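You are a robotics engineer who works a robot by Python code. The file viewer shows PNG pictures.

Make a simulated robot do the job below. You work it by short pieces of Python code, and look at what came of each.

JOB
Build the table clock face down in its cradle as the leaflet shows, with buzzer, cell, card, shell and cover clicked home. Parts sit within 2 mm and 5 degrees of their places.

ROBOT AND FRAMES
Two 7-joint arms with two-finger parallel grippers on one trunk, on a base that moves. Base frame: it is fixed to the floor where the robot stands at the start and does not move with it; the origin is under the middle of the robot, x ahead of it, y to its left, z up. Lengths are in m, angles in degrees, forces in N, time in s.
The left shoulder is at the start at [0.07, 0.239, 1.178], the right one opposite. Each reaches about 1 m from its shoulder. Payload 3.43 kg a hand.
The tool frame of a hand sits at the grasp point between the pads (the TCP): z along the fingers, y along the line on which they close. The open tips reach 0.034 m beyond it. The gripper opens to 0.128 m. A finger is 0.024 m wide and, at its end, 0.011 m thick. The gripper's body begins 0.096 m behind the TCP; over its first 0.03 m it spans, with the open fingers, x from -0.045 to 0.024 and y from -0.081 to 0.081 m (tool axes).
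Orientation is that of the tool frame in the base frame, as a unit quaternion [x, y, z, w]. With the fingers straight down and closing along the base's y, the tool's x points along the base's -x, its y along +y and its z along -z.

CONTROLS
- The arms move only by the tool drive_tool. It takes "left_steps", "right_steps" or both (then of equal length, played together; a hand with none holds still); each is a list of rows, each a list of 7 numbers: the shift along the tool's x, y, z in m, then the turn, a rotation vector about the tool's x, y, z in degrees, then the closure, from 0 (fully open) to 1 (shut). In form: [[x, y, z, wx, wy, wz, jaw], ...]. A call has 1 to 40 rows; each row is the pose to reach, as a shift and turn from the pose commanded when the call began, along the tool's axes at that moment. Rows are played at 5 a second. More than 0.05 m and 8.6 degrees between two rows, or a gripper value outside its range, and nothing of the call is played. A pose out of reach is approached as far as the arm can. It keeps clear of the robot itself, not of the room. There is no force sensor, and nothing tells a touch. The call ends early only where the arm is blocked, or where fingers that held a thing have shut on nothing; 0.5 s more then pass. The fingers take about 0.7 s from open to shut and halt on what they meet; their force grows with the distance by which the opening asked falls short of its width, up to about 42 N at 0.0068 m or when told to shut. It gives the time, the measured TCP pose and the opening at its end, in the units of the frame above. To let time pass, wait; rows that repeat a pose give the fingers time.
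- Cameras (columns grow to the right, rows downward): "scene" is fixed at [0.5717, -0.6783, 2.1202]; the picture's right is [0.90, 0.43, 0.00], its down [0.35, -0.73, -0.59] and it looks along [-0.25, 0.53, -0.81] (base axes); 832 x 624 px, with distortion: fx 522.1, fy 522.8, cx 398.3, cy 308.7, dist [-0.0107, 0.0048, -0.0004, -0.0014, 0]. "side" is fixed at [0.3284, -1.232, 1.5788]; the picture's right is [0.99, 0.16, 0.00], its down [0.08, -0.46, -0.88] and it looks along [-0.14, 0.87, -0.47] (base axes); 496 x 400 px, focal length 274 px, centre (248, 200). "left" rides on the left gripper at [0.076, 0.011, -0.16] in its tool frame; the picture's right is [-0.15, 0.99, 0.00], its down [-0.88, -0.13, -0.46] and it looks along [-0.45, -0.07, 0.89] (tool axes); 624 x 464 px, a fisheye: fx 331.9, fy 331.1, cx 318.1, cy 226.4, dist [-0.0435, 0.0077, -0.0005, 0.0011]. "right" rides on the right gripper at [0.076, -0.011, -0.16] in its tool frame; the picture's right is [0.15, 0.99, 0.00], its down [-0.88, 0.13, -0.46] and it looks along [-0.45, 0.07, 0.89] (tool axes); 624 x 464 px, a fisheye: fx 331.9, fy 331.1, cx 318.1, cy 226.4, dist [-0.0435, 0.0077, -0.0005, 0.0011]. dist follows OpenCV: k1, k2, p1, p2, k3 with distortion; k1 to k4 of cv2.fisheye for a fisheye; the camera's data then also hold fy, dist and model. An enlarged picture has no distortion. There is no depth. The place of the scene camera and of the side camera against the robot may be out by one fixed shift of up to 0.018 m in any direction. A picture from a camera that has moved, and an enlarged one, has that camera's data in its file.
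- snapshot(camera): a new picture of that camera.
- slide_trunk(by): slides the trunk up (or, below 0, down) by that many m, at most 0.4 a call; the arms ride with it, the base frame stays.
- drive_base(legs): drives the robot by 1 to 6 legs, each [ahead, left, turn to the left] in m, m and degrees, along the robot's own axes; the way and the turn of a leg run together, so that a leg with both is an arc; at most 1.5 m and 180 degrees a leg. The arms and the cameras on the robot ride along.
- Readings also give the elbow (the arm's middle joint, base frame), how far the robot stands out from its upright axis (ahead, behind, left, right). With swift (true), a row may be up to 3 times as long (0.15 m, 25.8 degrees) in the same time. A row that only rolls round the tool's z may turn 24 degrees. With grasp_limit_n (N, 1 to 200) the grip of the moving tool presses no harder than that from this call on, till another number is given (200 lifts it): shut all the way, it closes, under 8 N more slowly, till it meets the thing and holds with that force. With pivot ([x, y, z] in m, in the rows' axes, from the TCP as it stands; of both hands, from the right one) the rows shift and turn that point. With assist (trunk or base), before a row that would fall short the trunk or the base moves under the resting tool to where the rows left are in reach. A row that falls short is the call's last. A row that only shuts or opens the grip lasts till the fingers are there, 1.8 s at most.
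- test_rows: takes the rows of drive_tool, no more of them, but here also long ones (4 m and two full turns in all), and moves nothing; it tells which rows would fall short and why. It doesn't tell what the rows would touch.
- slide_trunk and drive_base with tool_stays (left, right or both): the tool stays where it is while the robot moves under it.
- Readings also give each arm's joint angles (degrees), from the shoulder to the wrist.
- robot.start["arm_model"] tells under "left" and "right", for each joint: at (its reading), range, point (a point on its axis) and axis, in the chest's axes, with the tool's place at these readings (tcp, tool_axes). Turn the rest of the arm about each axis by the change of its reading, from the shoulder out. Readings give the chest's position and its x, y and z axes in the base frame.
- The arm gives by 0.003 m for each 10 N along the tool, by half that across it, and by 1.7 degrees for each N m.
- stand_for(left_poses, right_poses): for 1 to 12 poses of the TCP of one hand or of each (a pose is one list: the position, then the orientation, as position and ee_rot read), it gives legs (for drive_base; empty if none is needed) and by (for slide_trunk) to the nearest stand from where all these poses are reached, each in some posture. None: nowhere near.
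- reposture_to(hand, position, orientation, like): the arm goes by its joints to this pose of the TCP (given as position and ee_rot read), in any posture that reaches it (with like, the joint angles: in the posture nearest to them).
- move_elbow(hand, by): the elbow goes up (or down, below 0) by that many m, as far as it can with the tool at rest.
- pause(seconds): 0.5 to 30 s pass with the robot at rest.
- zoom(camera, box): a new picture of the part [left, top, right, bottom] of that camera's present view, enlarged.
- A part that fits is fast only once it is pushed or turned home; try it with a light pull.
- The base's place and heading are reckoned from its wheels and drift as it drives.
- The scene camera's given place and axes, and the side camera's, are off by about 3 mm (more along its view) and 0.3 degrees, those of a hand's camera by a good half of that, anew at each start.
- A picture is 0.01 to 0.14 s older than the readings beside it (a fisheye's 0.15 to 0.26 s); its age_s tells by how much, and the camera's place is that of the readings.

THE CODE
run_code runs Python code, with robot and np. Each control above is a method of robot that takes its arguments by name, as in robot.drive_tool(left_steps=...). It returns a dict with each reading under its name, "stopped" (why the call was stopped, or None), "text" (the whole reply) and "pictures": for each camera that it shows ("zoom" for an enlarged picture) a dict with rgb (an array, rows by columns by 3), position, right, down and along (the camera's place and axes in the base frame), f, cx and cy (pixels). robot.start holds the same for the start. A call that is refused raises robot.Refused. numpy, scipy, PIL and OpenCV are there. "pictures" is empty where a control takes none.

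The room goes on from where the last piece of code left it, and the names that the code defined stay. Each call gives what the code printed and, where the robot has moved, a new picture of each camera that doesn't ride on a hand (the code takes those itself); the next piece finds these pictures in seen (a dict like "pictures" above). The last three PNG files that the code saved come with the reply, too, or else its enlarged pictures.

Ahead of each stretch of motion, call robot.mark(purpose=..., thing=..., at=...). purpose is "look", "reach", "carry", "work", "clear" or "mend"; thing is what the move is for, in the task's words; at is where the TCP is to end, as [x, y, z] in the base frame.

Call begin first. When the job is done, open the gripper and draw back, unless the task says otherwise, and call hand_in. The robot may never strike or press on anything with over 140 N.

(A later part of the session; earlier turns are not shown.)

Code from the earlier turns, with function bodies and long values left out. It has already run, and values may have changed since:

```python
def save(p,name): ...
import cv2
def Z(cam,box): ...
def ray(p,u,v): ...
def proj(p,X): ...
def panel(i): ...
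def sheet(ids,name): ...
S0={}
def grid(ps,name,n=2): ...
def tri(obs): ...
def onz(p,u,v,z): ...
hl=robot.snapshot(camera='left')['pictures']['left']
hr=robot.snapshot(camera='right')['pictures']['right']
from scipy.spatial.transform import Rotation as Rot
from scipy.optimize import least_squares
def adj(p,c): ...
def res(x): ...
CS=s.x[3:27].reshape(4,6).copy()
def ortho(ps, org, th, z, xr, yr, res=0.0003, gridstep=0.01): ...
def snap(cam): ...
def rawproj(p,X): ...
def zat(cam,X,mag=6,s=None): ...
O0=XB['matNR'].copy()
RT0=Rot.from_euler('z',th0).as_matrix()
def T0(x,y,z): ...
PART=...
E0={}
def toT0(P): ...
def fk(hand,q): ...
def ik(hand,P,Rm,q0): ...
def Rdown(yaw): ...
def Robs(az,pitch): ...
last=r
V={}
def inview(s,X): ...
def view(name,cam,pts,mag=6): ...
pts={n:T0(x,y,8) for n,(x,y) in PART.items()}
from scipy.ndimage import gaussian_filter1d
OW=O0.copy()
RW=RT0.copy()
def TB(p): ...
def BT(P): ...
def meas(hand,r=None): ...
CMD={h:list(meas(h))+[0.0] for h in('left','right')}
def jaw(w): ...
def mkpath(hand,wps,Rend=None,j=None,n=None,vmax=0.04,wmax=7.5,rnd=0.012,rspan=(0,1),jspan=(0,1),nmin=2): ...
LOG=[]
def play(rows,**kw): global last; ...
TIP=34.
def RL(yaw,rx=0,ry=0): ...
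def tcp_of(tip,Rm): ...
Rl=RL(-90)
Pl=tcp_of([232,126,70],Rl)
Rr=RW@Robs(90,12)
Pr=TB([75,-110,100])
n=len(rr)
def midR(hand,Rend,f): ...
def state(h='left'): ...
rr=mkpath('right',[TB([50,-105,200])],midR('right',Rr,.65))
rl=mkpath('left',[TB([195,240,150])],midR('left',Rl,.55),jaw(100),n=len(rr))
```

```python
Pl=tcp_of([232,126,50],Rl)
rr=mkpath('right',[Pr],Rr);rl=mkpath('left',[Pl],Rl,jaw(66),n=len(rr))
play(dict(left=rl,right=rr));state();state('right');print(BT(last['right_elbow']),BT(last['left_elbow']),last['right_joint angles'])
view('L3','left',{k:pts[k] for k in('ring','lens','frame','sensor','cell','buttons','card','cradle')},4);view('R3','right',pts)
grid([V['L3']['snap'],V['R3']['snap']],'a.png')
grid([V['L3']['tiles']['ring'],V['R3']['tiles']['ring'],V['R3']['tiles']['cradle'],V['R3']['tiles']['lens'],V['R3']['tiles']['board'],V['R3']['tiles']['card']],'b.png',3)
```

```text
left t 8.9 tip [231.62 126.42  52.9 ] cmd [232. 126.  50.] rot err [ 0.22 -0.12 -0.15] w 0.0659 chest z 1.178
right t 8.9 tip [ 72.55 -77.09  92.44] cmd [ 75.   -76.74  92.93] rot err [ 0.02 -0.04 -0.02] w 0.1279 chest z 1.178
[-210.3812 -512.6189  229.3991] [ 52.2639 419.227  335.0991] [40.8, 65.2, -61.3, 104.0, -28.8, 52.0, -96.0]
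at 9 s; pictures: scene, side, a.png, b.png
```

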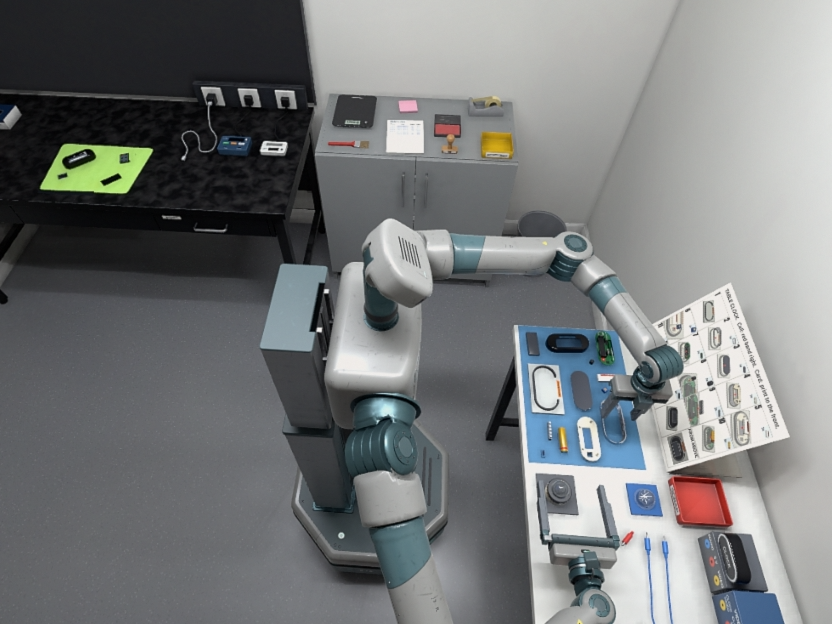

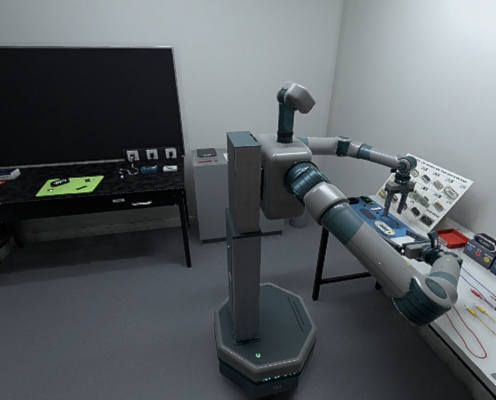

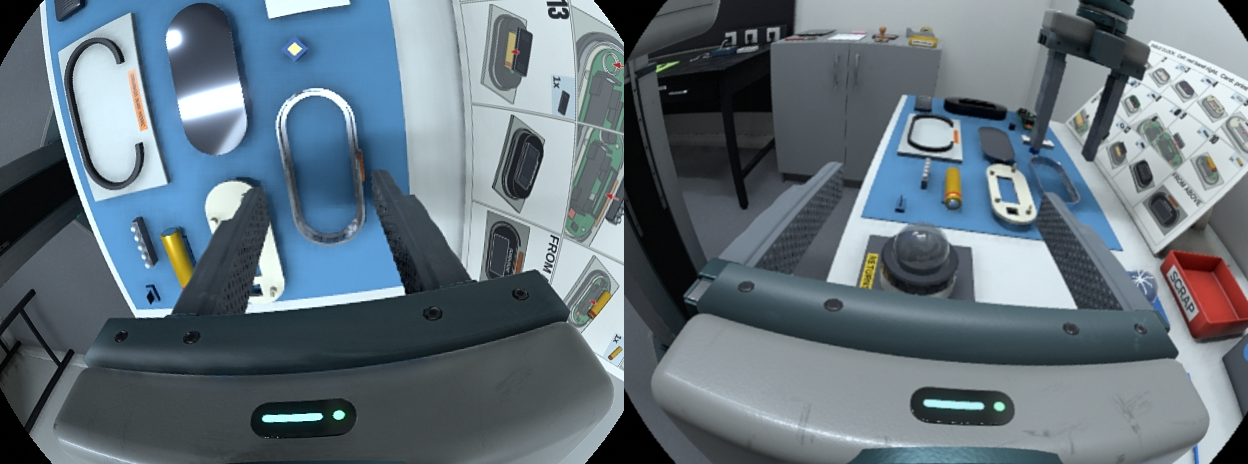

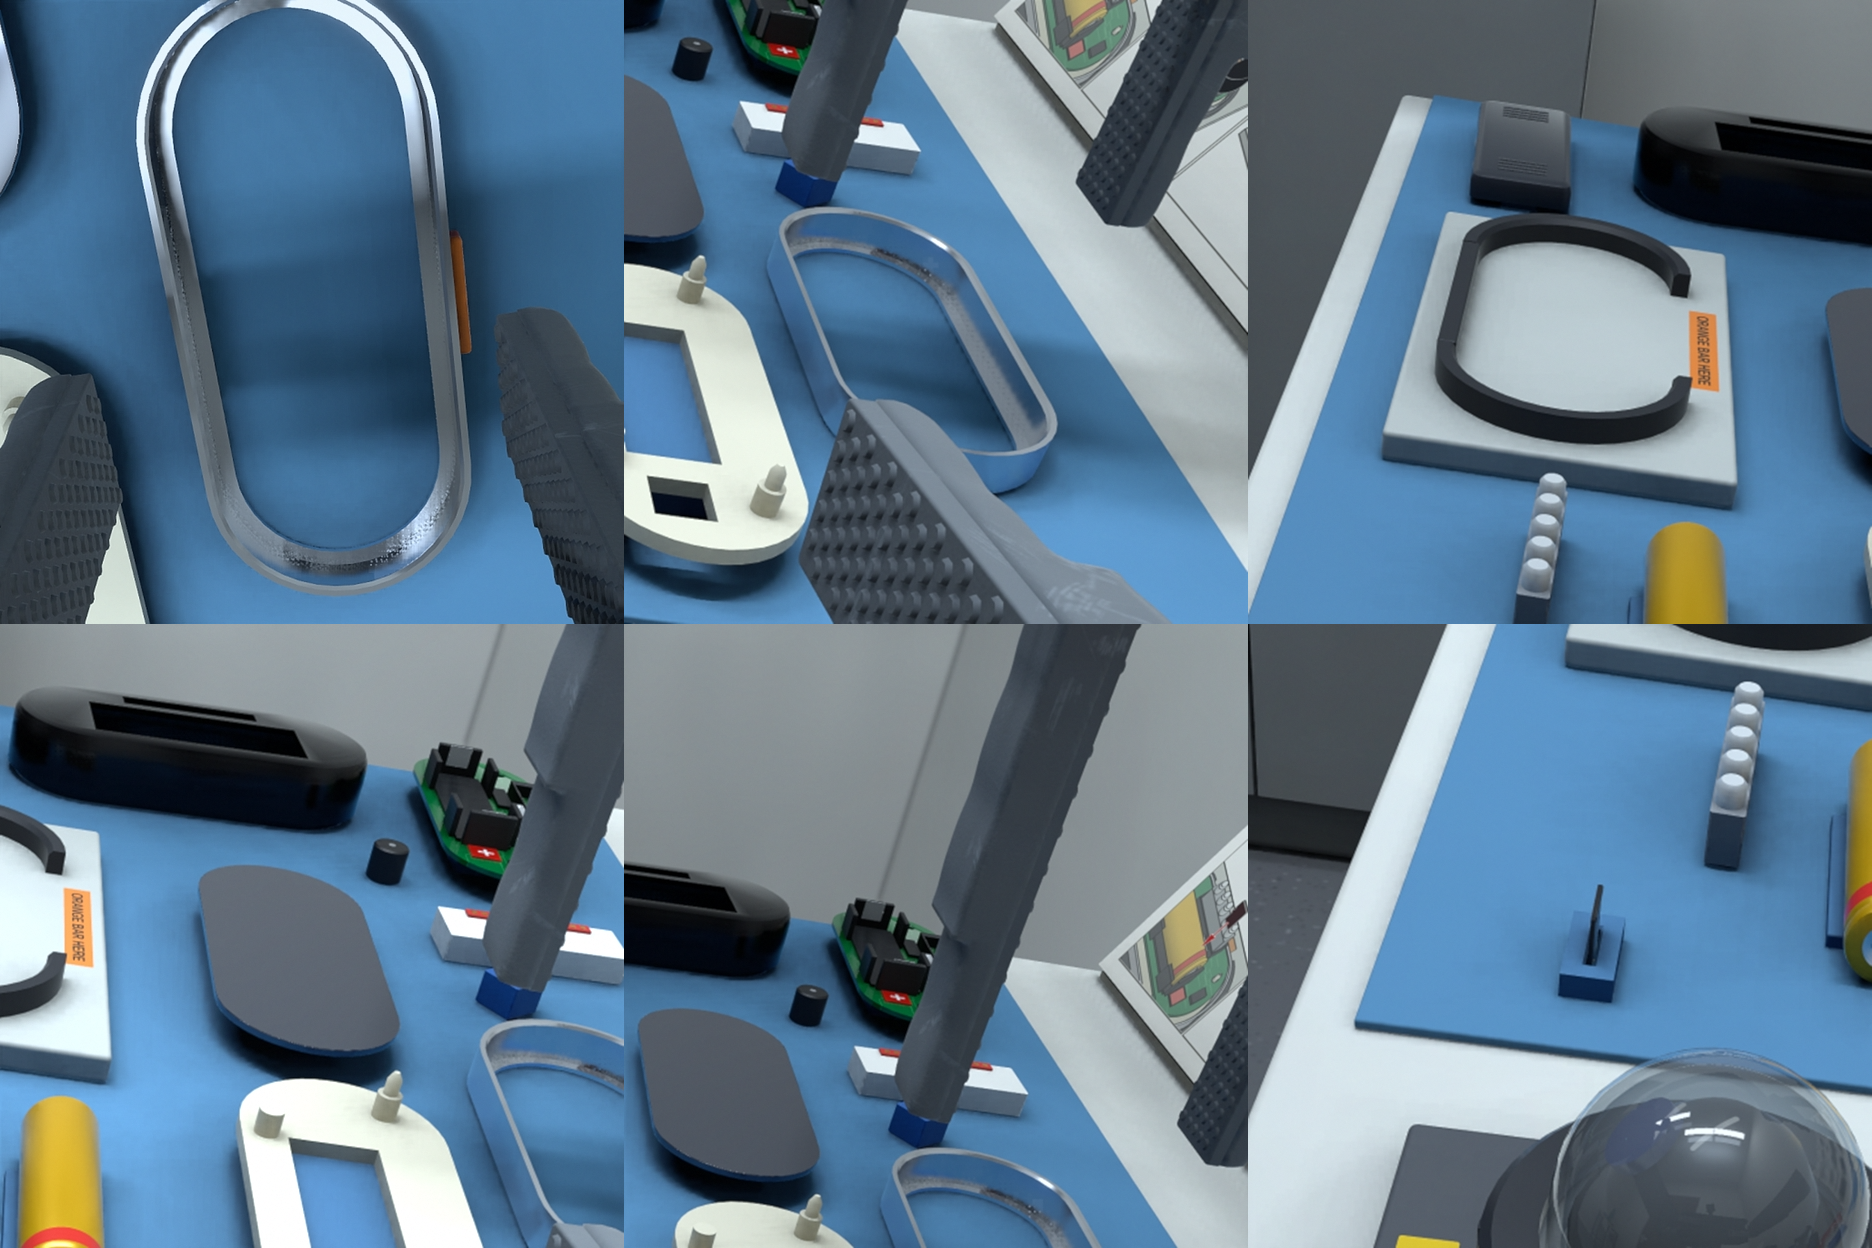

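```python
src=r'''
from scipy.ndimage import map_coordinates
PIXOFF=-0.5
def vinit(v,c=None):
    s=v['snap'] if c is None else adj(v['snap'],c)
    v['C0']=BT(s['position']);v['R0']=Rot.from_matrix(RW.T@np.c_[s['right'],s['down'],s['along']]).as_matrix()
    v['C']=v['C0'].copy();v['R']=v['R0'].copy()
def tile(v,k):
    if isinstance(v,str):v=V[v]
    q=dict(v['tiles'][k]);q['position']=v['C'];q['right'],q['down'],q['along']=v['R'].T;return q
def o_rect(sx,sy,cx=0,cy=0,n=(8,8),m=.12):
    P=[];N=[]
    for s in(1,-1):
        t=np.linspace(-.5+m,.5-m,n[1]);P.append(np.c_[np.full(n[1],s*sx/2),t*sy]);N.append(np.tile([s,0.],(n[1],1)))
        t=np.linspace(-.5+m,.5-m,n[0]);P.append(np.c_[t*sx,np.full(n[0],s*sy/2)]);N.append(np.tile([0.,s],(n[0],1)))
    return np.vstack(P)+[cx,cy],np.vstack(N)
def o_stad(r,hs,ns=14,na=20,sides=(1,-1),am=3):
    P=[];N=[]
    for s in sides:
        P.append(np.c_[np.full(ns,s*r),np.linspace(-.93,.93,ns)*hs]);N.append(np.tile([s,0.],(ns,1)))
    for s in(1,-1):
        a=np.radians(np.linspace(am,180-am,na));nn=np.c_[np.cos(a),s*np.sin(a)];P.append(nn*r+[0,s*hs]);N.append(nn)
    return np.vstack(P),np.vstack(N)
def o_circ(r,cx=0,cy=0,n=20):
    a=np.arange(n)*2*np.pi/n;nn=np.c_[np.cos(a),np.sin(a)];return nn*r+[cx,cy],nn
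def inv(o): return o[0],-o[1]
# curve: (outline, z, mode, pol) mode: 'a' all, 'w' side faces away, 'f' side faces camera ; pol: colour vector, material side minus other side
def E(o,z,mode,pol): return (o[0],o[1],z,mode,np.array(pol,float)/np.linalg.norm(pol))
BR=(1,1,1);DK=(-1,-1,-1);RED=(1,0,-1);BLU=(-1,0,1)
def objR(p): return Rot.from_rotvec(np.radians([p.get('rx',0),p.get('ry',0),0])).as_matrix()@Rot.from_euler('z',p['a'],degrees=True).as_matrix()
def objpts(name,p):
    cs=SH[name](p);Rm=objR(p);o=np.array([p['x'],p['y'],p['z']])
    P=np.vstack([np.c_[c[0],np.full(len(c[0]),c[2])] for c in cs])@Rm.T+o
    N=np.vstack([np.c_[c[1],np.zeros(len(c[0]))] for c in cs])@Rm.T
    return P,N,cs,Rm
def vproj(C,Rm,P):
    X=(P-C)@Rm;return X[:,:2]/X[:,2:],X[:,2]
def boxhit(C,P,o,Rm,lo,hi):
    a=(C-o)@Rm;d=(P-C)@Rm;d=np.where(abs(d)<1e-9,1e-9,d);t1=(np.array(lo)-a)/d;t2=(np.array(hi)-a)/d
    tn=np.minimum(t1,t2).max(1);tf=np.maximum(t1,t2).min(1);return (tn<tf)&(tn<0.999)&(tf>0)
def occl(v,P):
    m=np.zeros(len(P),bool)
    for h in('left','right'):
        Pt,Rt=meas(h,v['last']);o=BT(Pt);Rm=RW.T@Rt;w=v['last'][h+'_gripper_width']*500
        if h==v['cam']:
            dR=v['R']@v['R0'].T;o=v['C']+dR@(o-v['C0']);Rm=dR@Rm;g=2.5
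        else: g=4
        for lo,hi in(((-12-g,w-g,-100),(12+g,w+13+g,34+g/2)),((-12-g,-w-13-g,-100),(12+g,-w+g,34+g/2)),((-14-g,w-g,-100),(14+g,w+18+g,0)),((-14-g,-w-18-g,-100),(14+g,-w+g,0)),((-48,-85,-150),(25,85,-94))):
            m|=boxhit(v['C'],P,o,Rm,lo,hi)
    return m
def match(v,name,rad,thr=5,p=None,tiles=None,sel=None):
    P,N,cs,Rm=objpts(name,p or MD[name]);mode=np.concatenate([[c[3]]*len(c[0]) for c in cs]);pol=np.vstack([np.tile(c[4],(len(c[0]),1)) for c in cs])
    D=v['C']-P;dist=np.linalg.norm(D,axis=1);fc=(D*N).sum(1)/dist
    ok=((mode=='a')|((mode=='w')&(fc<-.03))|((mode=='f')&(fc>.06)))&~occl(v,P)
    if sel is not None: ok&=sel(P,v)
    Tn=np.cross(Rm[:,2],N);x,zz=vproj(v['C'],v['R'],P);t=vproj(v['C'],v['R'],P+Tn*.1)[0]-x;t/=np.linalg.norm(t,axis=1)[:,None]
    n=np.c_[t[:,1],-t[:,0]];n*=np.sign(((vproj(v['C'],v['R'],P+N*.1)[0]-x)*n).sum(1))[:,None]
    out=[];done=~ok
    ks=sorted(tiles or v['tiles'],key=lambda k:(k!=name,-v['tiles'][k]['f']))
    for k in ks:
        T=v['tiles'][k];h,w=T['rgb'].shape[:2];c0=np.array([T['cx'],T['cy']])+PIXOFF;uv=x*T['f']+c0
        rp=max(2.0,rad*T['f']/np.median(zz));I=np.where(~done&(uv[:,0]>rp+2)&(uv[:,0]<w-rp-3)&(uv[:,1]>rp+2)&(uv[:,1]<h-rp-3))[0]
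        if not len(I):continue
        done[I]=True;s=np.arange(-rp-2,rp+2.01,.25);prof=0;im=T['rgb'].astype(np.float32)
        for q in(-2,-1,0,1,2):
            G=(uv[I,None]+n[I,None]*s[None,:,None]+t[I,None]*q).astype(np.float32)
            prof=prof+cv2.remap(im,G[...,0],G[...,1],cv2.INTER_LINEAR)/5
        g=-gaussian_filter1d((prof*pol[I,None]).sum(2),3,axis=1,order=1,mode='nearest')*4
        g=g[:,8:-8];s=s[8:-8];j=(g*np.exp(-.5*(s/rp/1.3)**2)).argmax(1)
        for a,i in enumerate(I):
            b=j[a]
            while 0<b<len(s)-1 and max(g[a,b-1],g[a,b+1])>g[a,b]: b+=1 if g[a,b+1]>g[a,b-1] else -1
            if 0<b<len(s)-1 and g[a,b]>thr:
                d=s[b]+.125*(g[a,b-1]-g[a,b+1])/(g[a,b-1]-2*g[a,b]+g[a,b+1]-1e-9)
                out.append((i,*(x[i]+n[i]*d/T['f']),*n[i],T['f'],zz[i]))
    return np.array(out).reshape(-1,7)
def fit(views,objs,freeV,freeP,rads=(2,1,.6),prior=None,verbose=True,sel=None,thr=5):
    keys=[(o,k) for o in freeP for k in (freeP[o].split() if isinstance(freeP[o],str) else freeP[o])]
    for rad in rads:
        Ms={(vn,o):match(V[vn],o,rad,sel=sel,thr=thr) for vn in views for o in objs};Ms={k:m for k,m in Ms.items() if len(m)}
        nP=6*len(freeV)+len(keys)
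        for it in range(6):
            Ps={o:objpts(o,MD[o])[0] for o in objs};dP={}
            for o,k in keys:
                p=dict(MD[o]);p[k]=p.get(k,0)+.01;dP[o,k]=(objpts(o,p)[0]-Ps[o])/.01
            H=np.eye(nP)*1e-2;b=np.zeros(nP);st={}
            for (vn,o),m in Ms.items():
                v=V[vn];I=m[:,0].astype(int);P=Ps[o][I];X=(P-v['C'])@v['R'];x=X[:,:2]/X[:,2:];n=m[:,3:5];f=m[:,5]
                r=((x-m[:,1:3])*n).sum(1)*f
                gP=(np.c_[n,-(n*x).sum(1)]*(f/X[:,2])[:,None])@v['R'].T
                cols=[];J=[]
                if vn in freeV:
                    i=6*freeV.index(vn);cols+=list(range(i,i+6));J+=list((-gP).T)+list((np.cross(gP,P-v['C'])/300).T)
                for i,(oo,k) in enumerate(keys):
                    if oo==o: cols.append(6*len(freeV)+i);J.append((gP*dP[o,k][I]).sum(1))
                sc=max(.6,rad*np.median(f/X[:,2])/(2+2*it));w=1/(1+(r/sc)**2)
                st[vn,o]=r
                if cols:
                    J=np.array(J);H[np.ix_(cols,cols)]+=(J*w)@J.T;b[cols]+=(J*w)@r
            for (o,k),(mu,sg) in (prior or {}).items():
                i=6*len(freeV)+keys.index((o,k));H[i,i]+=1/sg**2;b[i]+=(MD[o].get(k,0)-mu)/sg**2
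            if not nP:break
            d=-np.linalg.solve(H,b)
            for i,vn in enumerate(freeV):
                V[vn]['C']=V[vn]['C']+d[6*i:6*i+3];V[vn]['R']=Rot.from_rotvec(d[6*i+3:6*i+6]/300).as_matrix()@V[vn]['R']
            for i,(o,k) in enumerate(keys): MD[o][k]=MD[o].get(k,0)+d[6*len(freeV)+i]
    sd=np.sqrt(np.diag(np.linalg.inv(H))) if nP else []
    if verbose:
        print(' | '.join('%s n%d %.2fpx'%(vn,len(r),np.median(abs(r))) for vn in views for r in [np.concatenate([st[k] for k in st if k[0]==vn]+[np.zeros(0)])] if len(r)))
        for o in freeP: print(o,' '.join('%s=%.2f(%.2f)'%(k,MD[o][k],sd[6*len(freeV)+i]) for i,(oo,k) in enumerate(keys) if oo==o))
    return st,H
def overlay(vn,k,objs,sc=1,crop=None):
    v=V[vn];T=tile(v,k);im=cv2.resize(T['rgb'],None,fx=sc,fy=sc,interpolation=cv2.INTER_CUBIC)
    for o in objs:
        P,N,cs,Rm=objpts(o,MD[o]);mode=np.concatenate([[c[3]]*len(c[0]) for c in cs]);fc=((v['C']-P)*N).sum(1)
        ok=((mode=='a')|((mode=='w')&(fc<0))|((mode=='f')&(fc>0)))&~occl(v,P)
        for u in proj(T,P[ok])*sc-.5:
            if abs(u).max()<1e4: cv2.circle(im,tuple(np.round(u*8).astype(int)),8,(255,0,255),-1,cv2.LINE_AA,3)
    return im
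'''
open('vis.py','w').write(src);exec(src)
MD=dict(mat=dict(x=0,y=0,z=0,a=0,sx=298.6,sy=422.8,t=1),
 cradle=dict(x=60.5,y=211,z=7,a=0,hs=35,ri=28.7,ro=34,h=6,lx=36.7,ly=0.3,lsx=7.5,lsy=51.5),
 lens=dict(x=160,y=212.5,z=9,a=0,hs=35.3,r=25.2),
 frame=dict(x=160.7,y=71.5,z=10,a=0,hs=35.3,r=25.2,t=3,wx=-3.8,wy=0,wsx=21.7,wsy=58,hx=-4,hy=-44,hsz=13.6),
 display=dict(x=240.7,y=256.5,z=8,a=91.9,sx=21,sy=57,bx=7.6,bsx=4.6,bsy=40,bz=0),
 sensor=dict(x=226.5,y=219,z=9,a=39,s=12.5,g=7))
SH=dict(
 mat=lambda p:[E(o_rect(p['sx'],p['sy'],p['sx']/2,p['sy']/2,(50,70),.01),0,'w',(-1,-.5,0)),E(o_rect(p['sx'],p['sy'],p['sx']/2,p['sy']/2,(50,70),.01),-p['t'],'f',(-1,-.5,0))],
 cradle=lambda p:[E(o_rect(p['lsx'],p['lsy'],p['lx'],p['ly'],(4,16)),0,'a',RED)]+[E(o,z,m,DK) for o in(o_stad(p['ro'],p['hs'],sides=(),na=30,am=8),inv(o_stad(p['ri'],p['hs'],sides=(),na=30,am=8))) for z,m in((p['h'],'w'),(0,'f'))],
 lens=lambda p:[E(o_stad(p['r'],p['hs']),0,'w',(0,-.6,-1))],
 frame=lambda p:[E(o,0,'w',(1,.6,0)) for o in(o_stad(p['r'],p['hs']),inv(o_rect(p['wsx'],p['wsy'],p['wx'],p['wy'],(8,16))),inv(o_rect(p['hsz'],p['hsz'],p['hx'],p['hy'],(6,6))))]+[E(o_stad(p['r'],p['hs']),-p['t'],'f',(1,.3,0))],
 display=lambda p:[E(o_rect(p['sx'],p['sy'],n=(8,16)),0,'a',BR),E(o_rect(p['bsx'],p['bsy'],p['bx'],0,n=(2,12)),p['bz'],'w',(0,-1,-1))],
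 sensor=lambda p:[E(o_rect(p['g'],p['g'],n=(5,5),m=.2),0,'a',(1,.5,-.5)),E(o_rect(p['s'],p['s'],n=(6,6)),0,'f',BR)])
for n,v in V.items(): vinit(v,{'S0':CS[0],'D0':CS[1]}.get(n))
allv=list(V);ob=list(MD)
fit(allv,ob,allv,{},rads=(6,4,2.5));
fp={o:[k for k in MD[o]] for o in ob};fp['mat']=['sx','t']
fit(allv,ob,allv,fp,rads=(2,1.5,1,.6,.5));
for n,v in V.items(): print(n,v['C'].round(1),(v['C']-v['C0']).round(2),np.degrees(Rot.from_matrix(v['R']@v['R0'].T).as_rotvec()).round(2))
```

```text
S0 n621 0.34px | D0 n582 0.52px | L0 n244 0.55px | R0 n160 0.17px | L1 n531 0.60px | R1 n361 0.41px | L2 n340 1.48px | R2 n513 0.65px | L3 n346 1.27px | R3 n441 0.85px
S0 n621 0.12px | D0 n581 0.13px | L0 n250 0.11px | R0 n154 0.10px | L1 n564 0.10px | R1 n358 0.10px | L2 n352 0.15px | R2 n478 0.12px | L3 n352 0.12px | R3 n445 0.10px
mat sx=299.06(0.08) t=1.73(0.14)
cradle x=59.81(0.03) y=211.48(0.04) z=8.27(0.08) a=-0.03(0.03) hs=34.95(0.05) ri=28.44(0.04) ro=33.34(0.04) h=6.87(0.06) lx=37.90(0.03) ly=-0.01(0.05) lsx=7.92(0.04) lsy=51.82(0.09)
lens x=159.46(0.04) y=211.45(0.05) z=11.10(0.10) a=-0.00(0.05) hs=34.78(0.06) r=25.30(0.04)
frame x=159.49(0.04) y=69.83(0.05) z=13.35(0.10) a=-0.02(0.04) hs=34.85(0.05) r=25.28(0.03) t=0.06(0.11) wx=-3.69(4.47) wy=0.01(0.07) wsx=21.25(8.94) wsy=57.81(0.15) hx=-3.95(0.10) hy=-43.88(0.09) hsz=13.65(0.17)
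display x=240.63(0.06) y=255.84(0.05) z=9.20(0.09) a=91.84(0.08) sx=21.08(0.04) sy=57.00(0.07) bx=7.20(0.06) bsx=4.47(0.16) bsy=39.87(0.22) bz=0.81(0.17)
sensor x=226.48(0.06) y=218.05(0.05) z=10.27(0.11) a=36.95(0.57) s=13.13(0.10) g=7.13(0.05)
S0 [-310.6 -477.7 1314.7] [-1.41  0.51 -0.76] [-0.   -0.06 -0.04]
D0 [-737.7 -904.   769.7] [ 0.7  -0.53 -1.45] [0.05 0.01 0.02]
L0 [-57.  447.1 448.4] [-0.38  0.93 -1.71] [-0.04  0.06 -0.14]
R0 [-342.2  102.8  506.2] [-1.3   1.87 -0.93] [-0.2  -0.19  0.12]
L1 [ 49.  383.2 448. ] [-0.41 -3.72 -0.63] [-0.18 -0.06 -0.78]
R1 [-88.9 -42.3 507.6] [-2.56 -1.81  0.46] [-0.02 -0.12 -0.54]
L2 [154.  299.6 310.2] [ 1.77 -6.35 -0.99] [-0.08 -0.06 -0.74]
R2 [  40.9 -205.5  347. ] [-3.12 -5.46 -0.64] [ 0.09  0.05 -0.57]
L3 [241.1 199.1 244.9] [-0.41 -4.06 -0.39] [-0.03  0.36 -0.24]
R3 [  57.3 -255.3  207.8] [-5.23 -2.78  1.96] [-0.22 -0.2  -0.4 ]
at 9 s; pictures: none, as the robot has not moved
```

```python
def v2b(v,P):   # table point -> point in the frame that this camera's own data use
    s=v['snap'];Xc=(np.asarray(P,float)-v['C'])@v['R']/1000
    return s['position']+np.c_[s['right'],s['down'],s['along']]@Xc
def newview(name,cam,ref):
    v=dict(cam=cam,tiles={},snap=snap(cam),last={k:x for k,x in last.items() if k!='pictures'},cmd=[np.copy(a) for a in CMD['left']]);V[name]=v;vinit(v)
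    if cam!='left': v['C']=V[ref]['C'].copy();v['R']=V[ref]['R'].copy()
    return v
def shot(v,k,P,mag=6):
    v['tiles'][k]=zat(v['cam'],v2b(v,P),mag,v['snap']);return v['tiles'][k]
vs=newview('S3','scene','S0')
shot(vs,'tip',[232,122,60]);shot(V['R3'],'tipn',[197,122,62],8);shot(V['R3'],'tipf',[267,122,62],8)
shot(V['L3'],'tipn',[197,122,60],8);shot(V['L3'],'tipf',[267,122,60],8)
# nominal camera in tool frame
Mc=[];Tc=[]
for n in('L0','L1','L2','L3'):
    P,Rm=meas('left',V[n]['last']);s=V[n]['snap'];Mc.append(Rm.T@np.c_[s['right'],s['down'],s['along']]);Tc.append(Rm.T@(s['position']-P)*1000)
print(np.array(Tc));Mc0=Rot.from_matrix(Mc).mean().as_matrix();Tc0=np.mean(Tc,0);print(Mc0)
HE=dict(R=Mc0.copy(),t=Tc0.copy())
def toolpose(v):
    Rm=v['R']@HE['R'].T;return v['C']-Rm@HE['t'],Rm
def drawfing(vn,k,o,Rm,w,im=None,sc=1):
    T=tile(vn,k);im=cv2.resize(T['rgb'],None,fx=sc,fy=sc,interpolation=cv2.INTER_CUBIC) if im is None else im
    for s in(1,-1):
        for L in([[12,s*w/2,10],[12,s*w/2,34],[-12,s*w/2,34],[-12,s*w/2,10]],[[12,s*w/2,34],[12,s*(w/2+11),34],[-12,s*(w/2+11),34],[-12,s*w/2,34]]):
            u=proj(T,o+np.array(L)@Rm.T)*sc-.5
            cv2.polylines(im,[np.round(u*8).astype(np.int32)],False,(255,255,0),1,cv2.LINE_AA,3)
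    return im
def gam(im,g=.6): return (255*(np.asarray(im)/255.)**g).astype(np.uint8)
o,Rm=toolpose(V['L3']);print(o+34*Rm[:,2],Rm)
grid([gam(drawfing(vn,k,o,Rm,65.9)) for vn,k in(('L3','tipn'),('L3','tipf'),('R3','tipn'),('R3','tipf'))],'a.png')
grid([gam(drawfing('S3','tip',o,Rm,65.9,sc=2))[300:900,450:1250]],'b.png',1)
```

```text
[[  76.2197   11.3803 -159.771 ]
 [  75.0859   12.4875 -158.997 ]
 [  76.3984   11.4257 -160.143 ]
 [  77.5427   10.0971 -158.0762]]
[[-0.1464 -0.8807 -0.4506]
 [ 0.9892 -0.1304 -0.0666]
 [-0.0001 -0.4555  0.8903]]
[228.2031 123.0297  51.6699] [[ 0.0057  1.     -0.0057]
 [ 1.     -0.0057  0.0008]
 [ 0.0008 -0.0057 -1.    ]]
at 9 s; pictures: a.png, b.png
```

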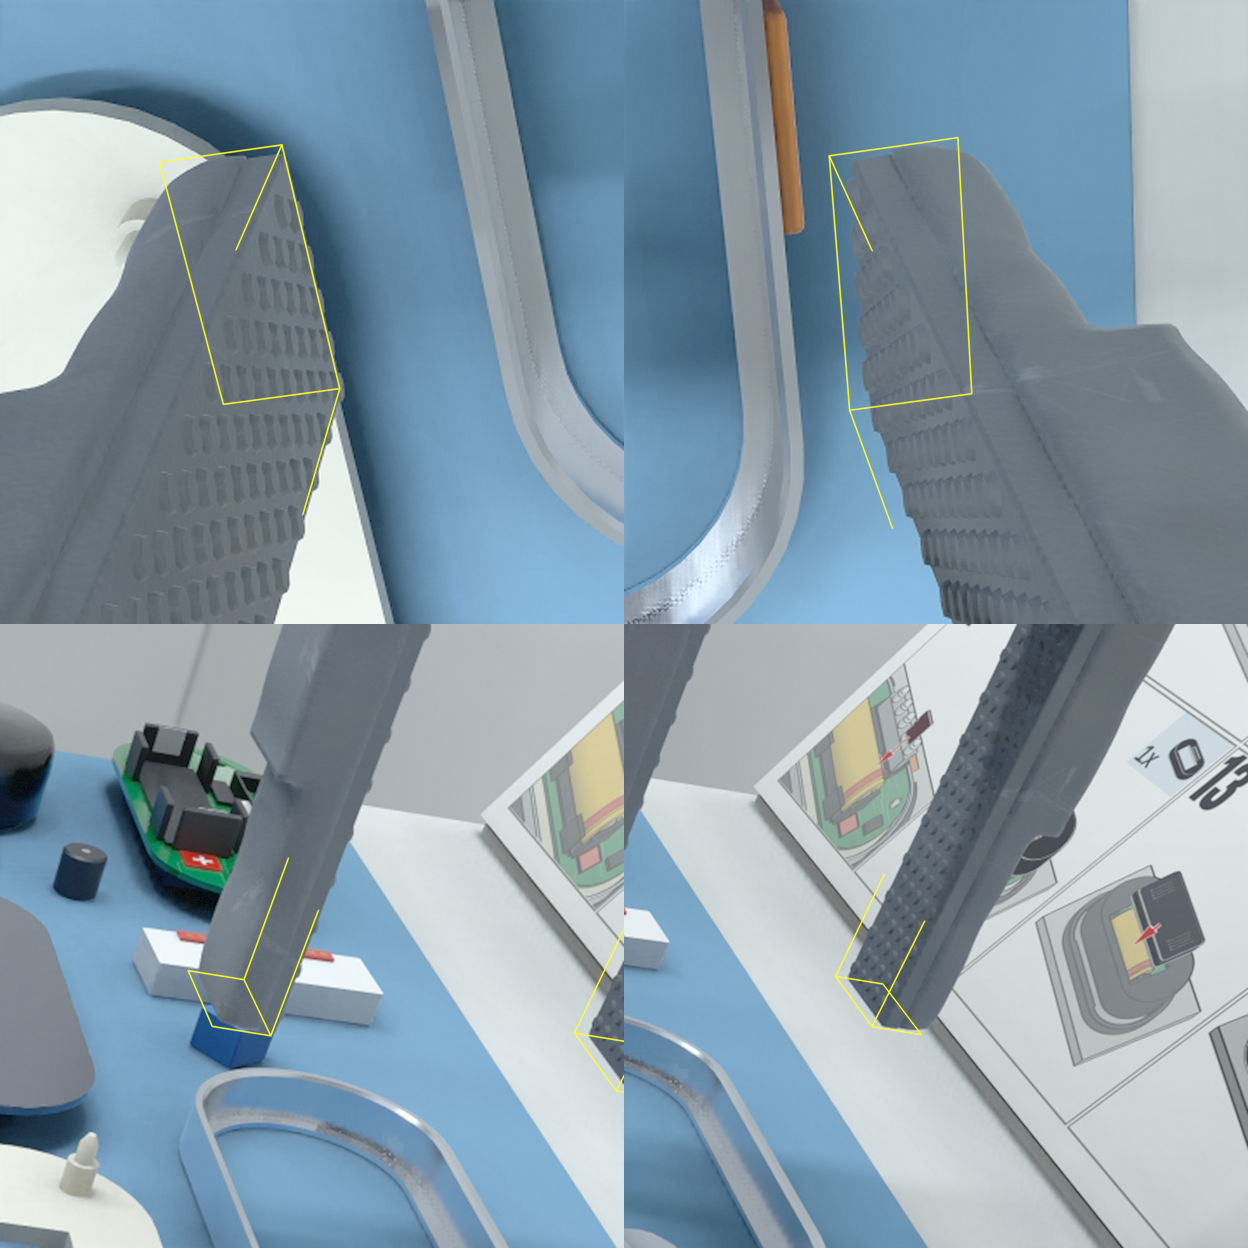

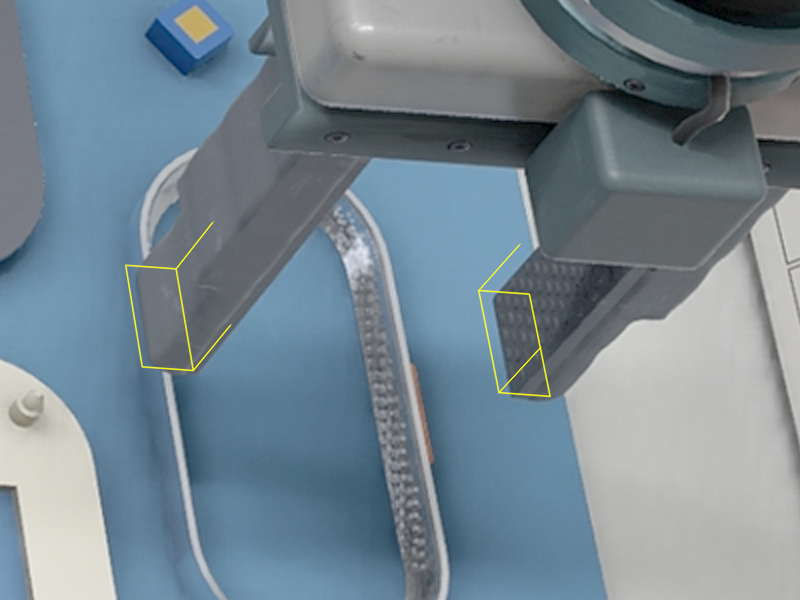

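```python
FO=[('L3','tipn',1,-1,281,155),('L3','tipf',1,1,230,160),('R3','tipn',-1,-1,268,410),('R3','tipf',1,1,225,349),('R3','tipf',-1,1,260,403),('S3','tip',1,1,471.5,299),('S3','tip',-1,1,481,348),('S3','tip',-1,-1,322,337)]
o,Rm=toolpose(V['L3'])
def f(x): return np.concatenate([proj(tile(vn,k),o+Rm@(x[:3]+[a*x[3],b*(65.9/2+x[4]),34]))-[u,v] for vn,k,a,b,u,v in FO])
s=least_squares(f,[0,0,0,12,0]);print(s.x,s.fun.round(1))
HE['t']=HE['t']-s.x[:3];print(HE['t']);FD=s.x[4]
o,Rm=toolpose(V['L3']);print(o+34*Rm[:,2])
def cropat(im,uv,half):
    u,v=np.round(uv).astype(int);im=np.pad(im,((half,half),(half,half),(0,0)));return im[max(v,0):max(v,0)+2*half,max(u,0):max(u,0)+2*half]
ims=[]
for vn,k,b in(('R3','tipn',-1),('R3','tipf',1),('S3','tip',1)):
    ims.append(cropat(gam(drawfing(vn,k,o,Rm,65.9+2*FD,sc=4)),proj(tile(vn,k),o+Rm@[0,b*36,32])*4,250))
grid(ims,'a.png',3)
MD['ring']=dict(x=232,y=124,z=12,a=0,hs=34.9,ro=27.9,ri=26.3,rl=21.5,zl=-10.5)
SH['ring']=lambda p:[E(o_stad(p['ro'],p['hs']),0,'a',(1,.2,-.3)),E(inv(o_stad(p['ri'],p['hs'])),0,'w',(1,.2,-.3))]
fit(['S0','L1','R1','L2','L3','R3'],['ring'],[],{'ring':'x y z a hs ro ri'},rads=(1.5,1,.6,.4))
grid([overlay('S0','ring',['ring']),overlay('L3','ring',['ring']),overlay('R3','ring',['ring','frame','sensor']),overlay('R3','cradle',['cradle','mat'])],'b.png')
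```

```text
[-0.649   0.9167 -0.687  12.0688  1.1766] [-1.7 -0.8  1.3  1.3  3.5 -0.2 -2.2  3.2  0.  -0.2 -1.5 -2.8 -0.7 -0.4 -0.2 -0.9]
[  76.9607   10.431  -158.5598]
[229.12   122.375   52.3512]
S0 n95 0.17px | L1 n36 0.15px | R1 n100 0.10px | L2 n85 0.14px | L3 n74 0.11px | R3 n70 0.13px
ring x=232.03(0.02) y=124.64(0.03) z=12.28(0.04) a=-0.17(0.03) hs=34.85(0.04) ro=27.97(0.02) ri=26.49(0.03)
at 9 s; pictures: a.png, b.png
```

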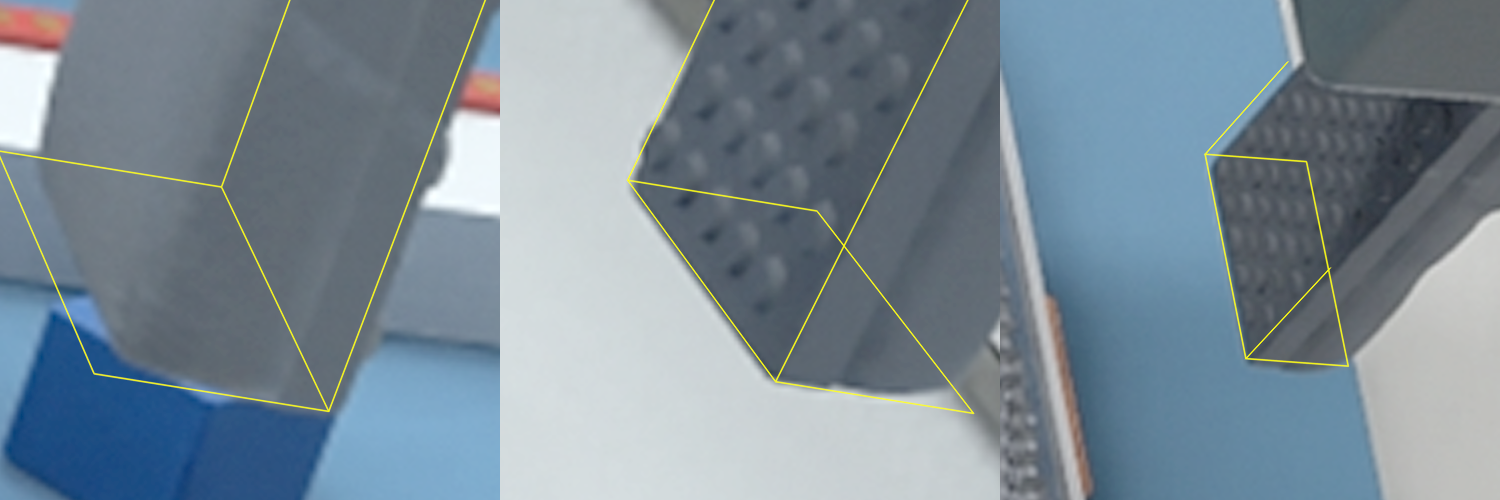

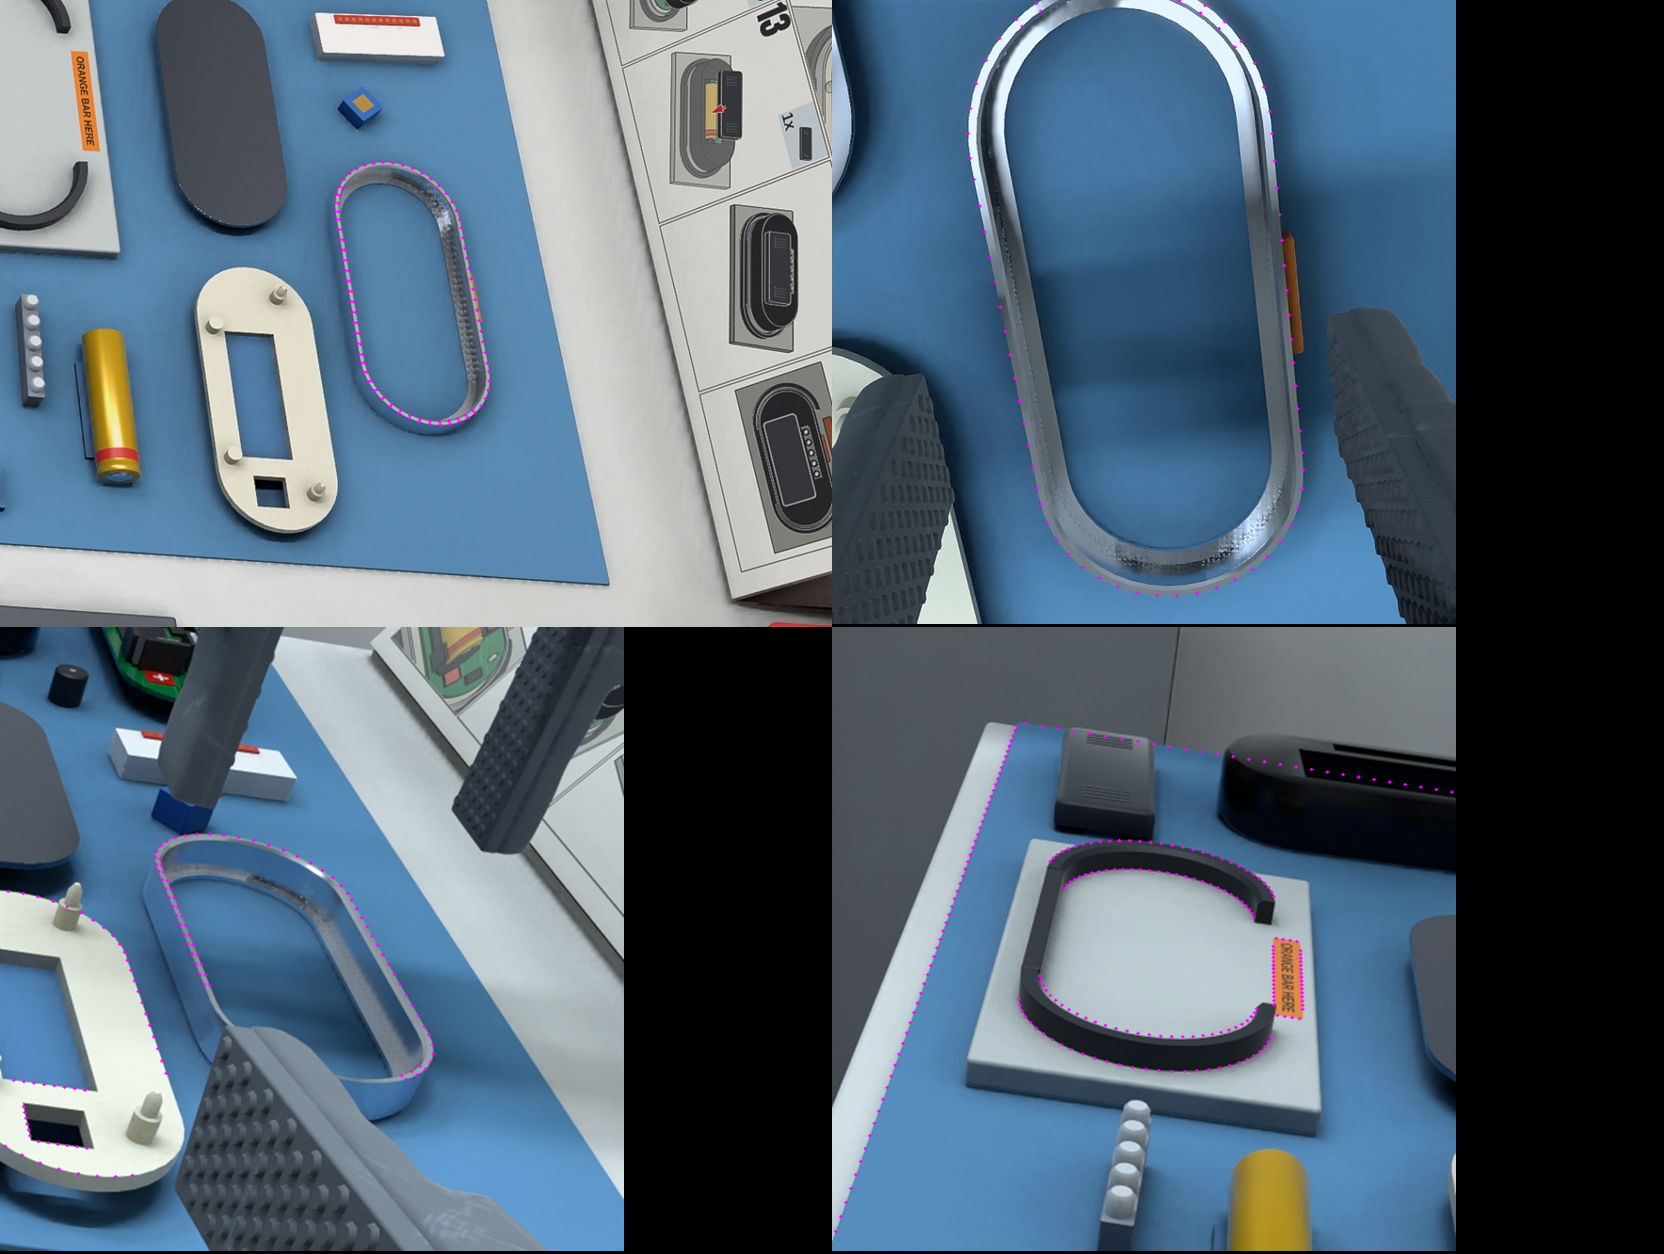

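```python
k=1.0031
for o in MD:
    for q in MD[o]:
        if q!='a': MD[o][q]*=k
    MD[o]['z']-=0.27
for v in V.values(): v['C']=v['C']*k-[0,0,.27]
def tr(*obs):
    X,e=tri([(tile(a,b),u+.5,v+.5) for a,b,u,v in obs]);return X.round(2),np.round(e,2)
print('bar',tr(('L3','tipf',180,230),('S3','tip',(434+450)/2,(462+300)/2)))
def ort(vn,z,xr,yr,res=0.1,g=5,tiles=None):
    v=V[vn];ps=[]
    for k in tiles or v['tiles']:
        q=tile(v,k);q['position']=q['position']/1000;ps.append(q)
    return ortho(ps,(0,0),0,z/1000,np.array(xr)/1000,np.array(yr)/1000,res/1000,g/1000)
print(list(V['L2']['tiles']))
grid([gam(ort(vn,11,(218,278),(290,422),.11,10),.7) for vn in('L2','L1','S0')],'a.png',1)
```

```text
bar (array([263.43, 113.11,   8.57]), array([0.25, 0.25]))
['ring', 'lens', 'frame', 'display', 'sensor', 'board', 'buzzer', 'buttons', 'cell', 'card', 'shell', 'cradle']
at 9 s; pictures: a.png
```

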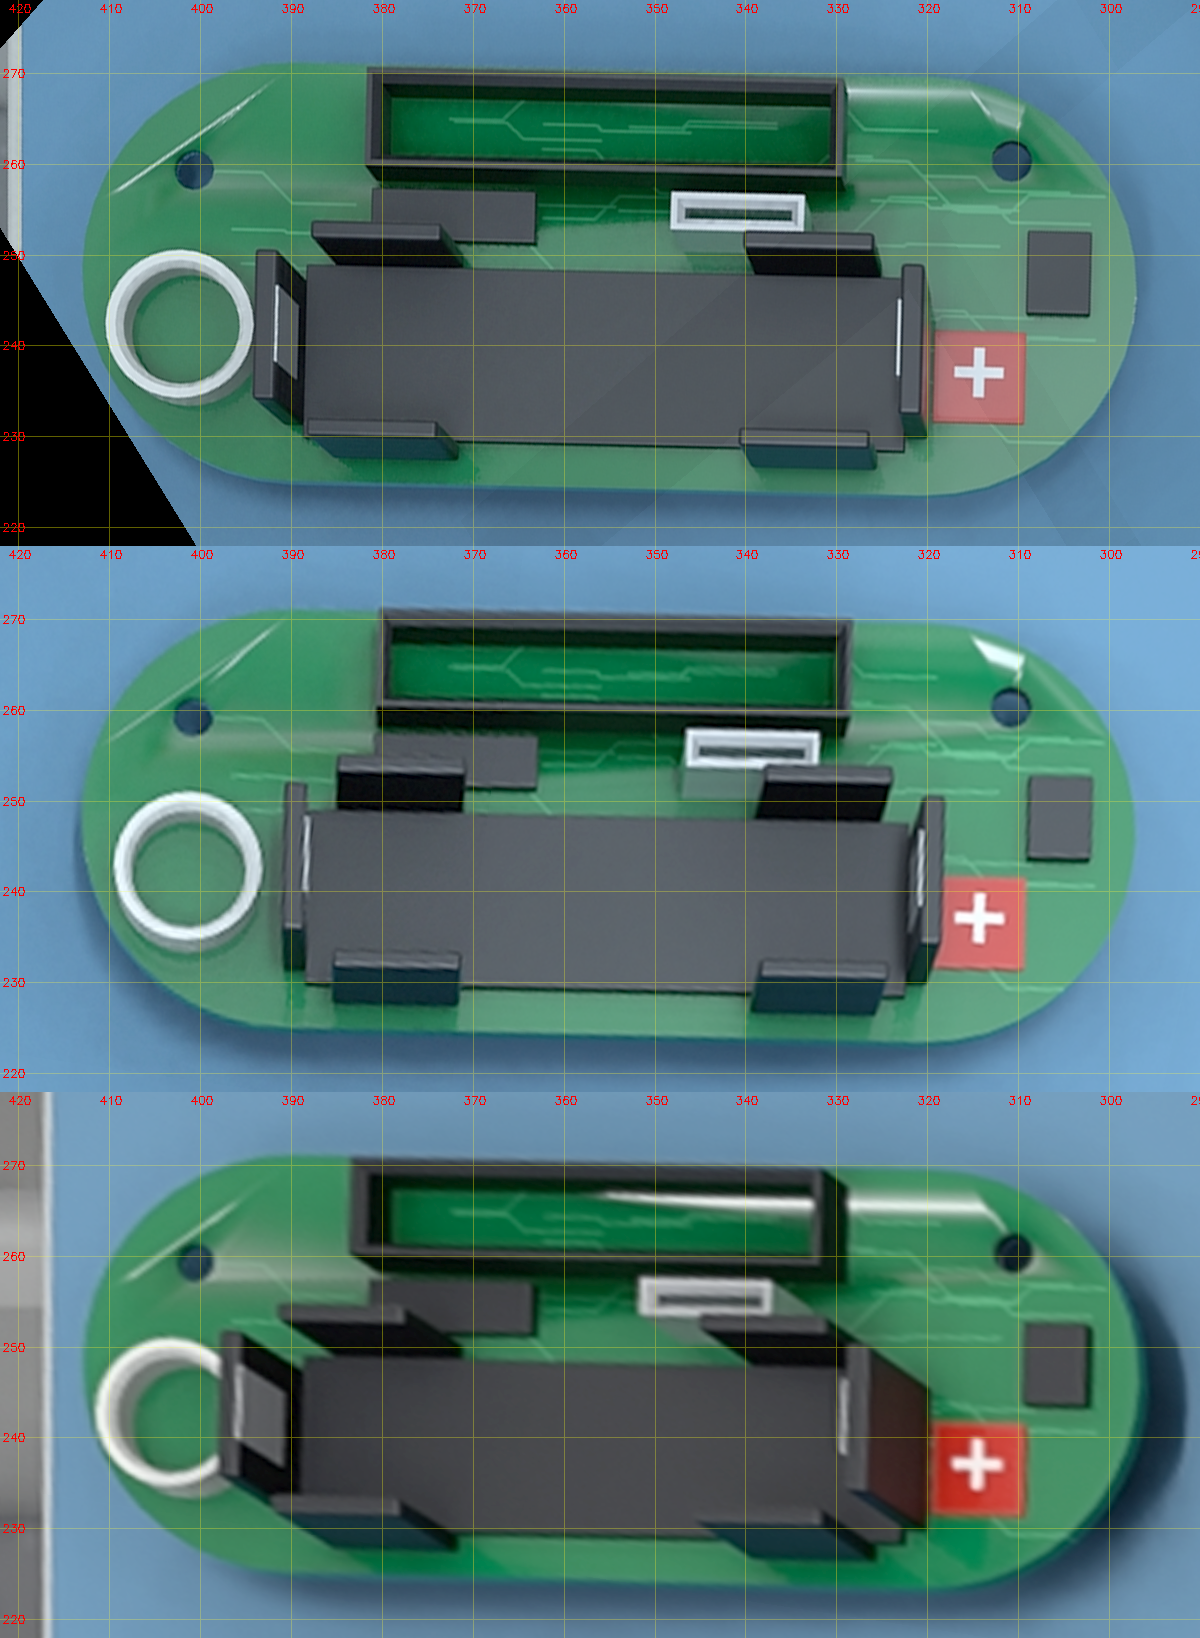

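```python
ns=['L1','L2','L3','R1','R2','R3']
A=np.array([V[n]['C'] for n in ns])/1000;B=np.array([V[n]['snap']['position'] for n in ns])
RW=Rot.from_matrix([np.c_[V[n]['snap']['right'],V[n]['snap']['down'],V[n]['snap']['along']]@V[n]['R'].T for n in ns]).mean().as_matrix()
print(Rot.from_matrix(RW).as_euler('ZYX',degrees=True));RW=Rot.from_euler('z',Rot.from_matrix(RW).as_euler('ZYX')[0]).as_matrix()
OW=(B-A@RW.T).mean(0);print(OW,((B-A@RW.T-OW)*1000).round(1))
for v in V.values():
    C,Rm=v['C'],v['R'];vinit(v);v['C'],v['R']=C,Rm
STATIC=['mat','cradle','lens','frame','display','sensor']
def ang(Rm):   # tool rotation in table frame -> yaw, rx, ry
    D=Rm@np.diag([-1.,1,-1]);z=D[:,2];rv=np.cross([0,0,1.],z);rv*=np.arcsin(min(1,np.linalg.norm(rv)))/max(np.linalg.norm(rv),1e-12)
    Y=Rot.from_rotvec(-rv).as_matrix()@D;return np.degrees([np.arctan2(Y[1,0],Y[0,0]),rv[0],rv[1]])
def cmdtip():
    P,Rm,_=CMD['left'];return BT(P+Rm[:,2]*TIP/1e3),ang(RW.T@Rm)
def vtip(v):
    o,Rm=toolpose(V[v] if isinstance(v,str) else v);return o+TIP*Rm[:,2],ang(Rm)
def sync(vn,g=1.,gr=None):
    gr=g if gr is None else gr
    t,a=vtip(vn);tc,ac=cmdtip();Rm=RL(*(ac+gr*(a-ac)));CMD['left'][1]=Rm;CMD['left'][0]=tcp_of(tc+g*(t-tc),Rm)
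NV=[3]
def loc(extra={},boxes=([110,2,330,222],[310,2,530,222],[230,120,410,300]),objs=None,rads=(3,1.5,.7,.4),sel=None):
    NV[0]+=1;vn='L%d'%NV[0];v=newview(vn,'left',None)
    Rm=RW.T@CMD['left'][1];v['R']=Rm@HE['R'];v['C']=BT(CMD['left'][0])+Rm@HE['t']
    for i,b in enumerate(boxes): v['tiles']['w%d'%i]=Z('left',b)
    for k,(P,mag) in extra.items(): shot(v,k,P,mag)
    st,H=fit([vn],objs or STATIC,[vn],{},rads=rads,sel=sel)
    t,a=vtip(vn);tc,ac=cmdtip();d=t-v['C'];Jt=np.c_[np.eye(3),-np.array([[0,-d[2],d[1]],[d[2],0,-d[0]],[-d[1],d[0],0]])/300]
    P,Rr_=meas('left')
    print(vn,'tip',t.round(2),'ang',a.round(2),'| minus cmd',(t-tc).round(2),(a-ac).round(2),'sd',(np.sqrt(np.diag(Jt@np.linalg.inv(H)@Jt.T))).round(2),'read',BT(P+Rr_[:,2]*.034).round(1),'w',last['left_gripper_width'],'t',last['time'])
    return vn
LASTR=['R3']
def obs(extra,cam='right',mag=6,refit=True,objs=None):
    NV[0]+=1;vn={'right':'R','scene':'S','side':'D'}[cam]+'%d'%NV[0];ref={'right':LASTR[0],'scene':'S0','side':'D0'}[cam];v=newview(vn,cam,ref)
    for k,P in extra.items(): shot(v,k,P,mag)
    if cam=='right' and refit:
        v['tiles']['w']=Z('right',[230,60,450,280]);fit([vn],objs or STATIC,[vn],{},rads=(2,1,.5),verbose=False);LASTR[0]=vn
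        P=np.array([60,212,15.]);print(vn,'drift at cradle',(V[ref]['C']+V[ref]['R']@v['R'].T@(P-v['C'])-P).round(2))
    return vn
def go(tips,a=None,w=None,mark=None,kw={},hold=0,**k):
    Rm=CMD['left'][1] if a is None else RL(*np.atleast_1d(a))
    wps=[tcp_of(t,Rm) for t in np.atleast_2d(tips)]
    rows=mkpath('left',wps,Rm,None if w is None else jaw(w),**k)
    if hold: rows=np.vstack([rows]+[rows[-1:]]*hold)
    if mark: robot.mark(purpose=mark[0],thing=mark[1],at=(tcp_of(mark[2],Rm) if len(mark)>2 else wps[-1]).tolist())
    play(dict(left=rows),**kw);return len(rows)
def grip(w,N=None):
    play(dict(left=[[0,0,0,0,0,0,jaw(w)]]),**({'grasp_limit_n':N} if N else {}));print('width',last['left_gripper_width'])
def xyz(o,d=(0,0,0)): p=MD[o];return np.array([p['x'],p['y'],p['z']])+objR(p)@np.array(d,float)
sync('L3')
g=xyz('ring',(0,25.5,-4));print(g)
go([g+[0,0,20],g],-90+MD['ring']['a'],mark=('reach','bezel ring'),vmax=.015,rnd=.005)
vn=loc();rn=obs({'a':g})
o,Rm=toolpose(V[vn]);grid([V[vn]['snap'],drawfing(rn,'a',o,Rm,66+2*FD)],'a.png')
```

```text
[21.7209  0.0048  0.0735]
[ 0.6991 -0.113   0.8005] [[ 2.1 -0.3  0.3]
 [-1.6  0.3  1.1]
 [ 0.3 -2.   0.7]
 [ 0.5 -0.2 -1. ]
 [-1.9  2.   0.6]
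 [ 0.6  0.1 -1.6]]
[232.8249 150.5239   8.0488]
L4 n208 0.10px
L4 tip [234.77 148.65   8.2 ] ang [-90.81  -0.05  -0.11] | minus cmd [ 1.95 -1.87  0.15] [-0.64 -0.05 -0.11] sd [0.05 0.03 0.16] read [235.3 147.4   7.6] w 0.0659 t 10.7
R5 drift at cradle [-0.7   0.12 -0.31]
at 11 s; pictures: scene, side, a.png
```

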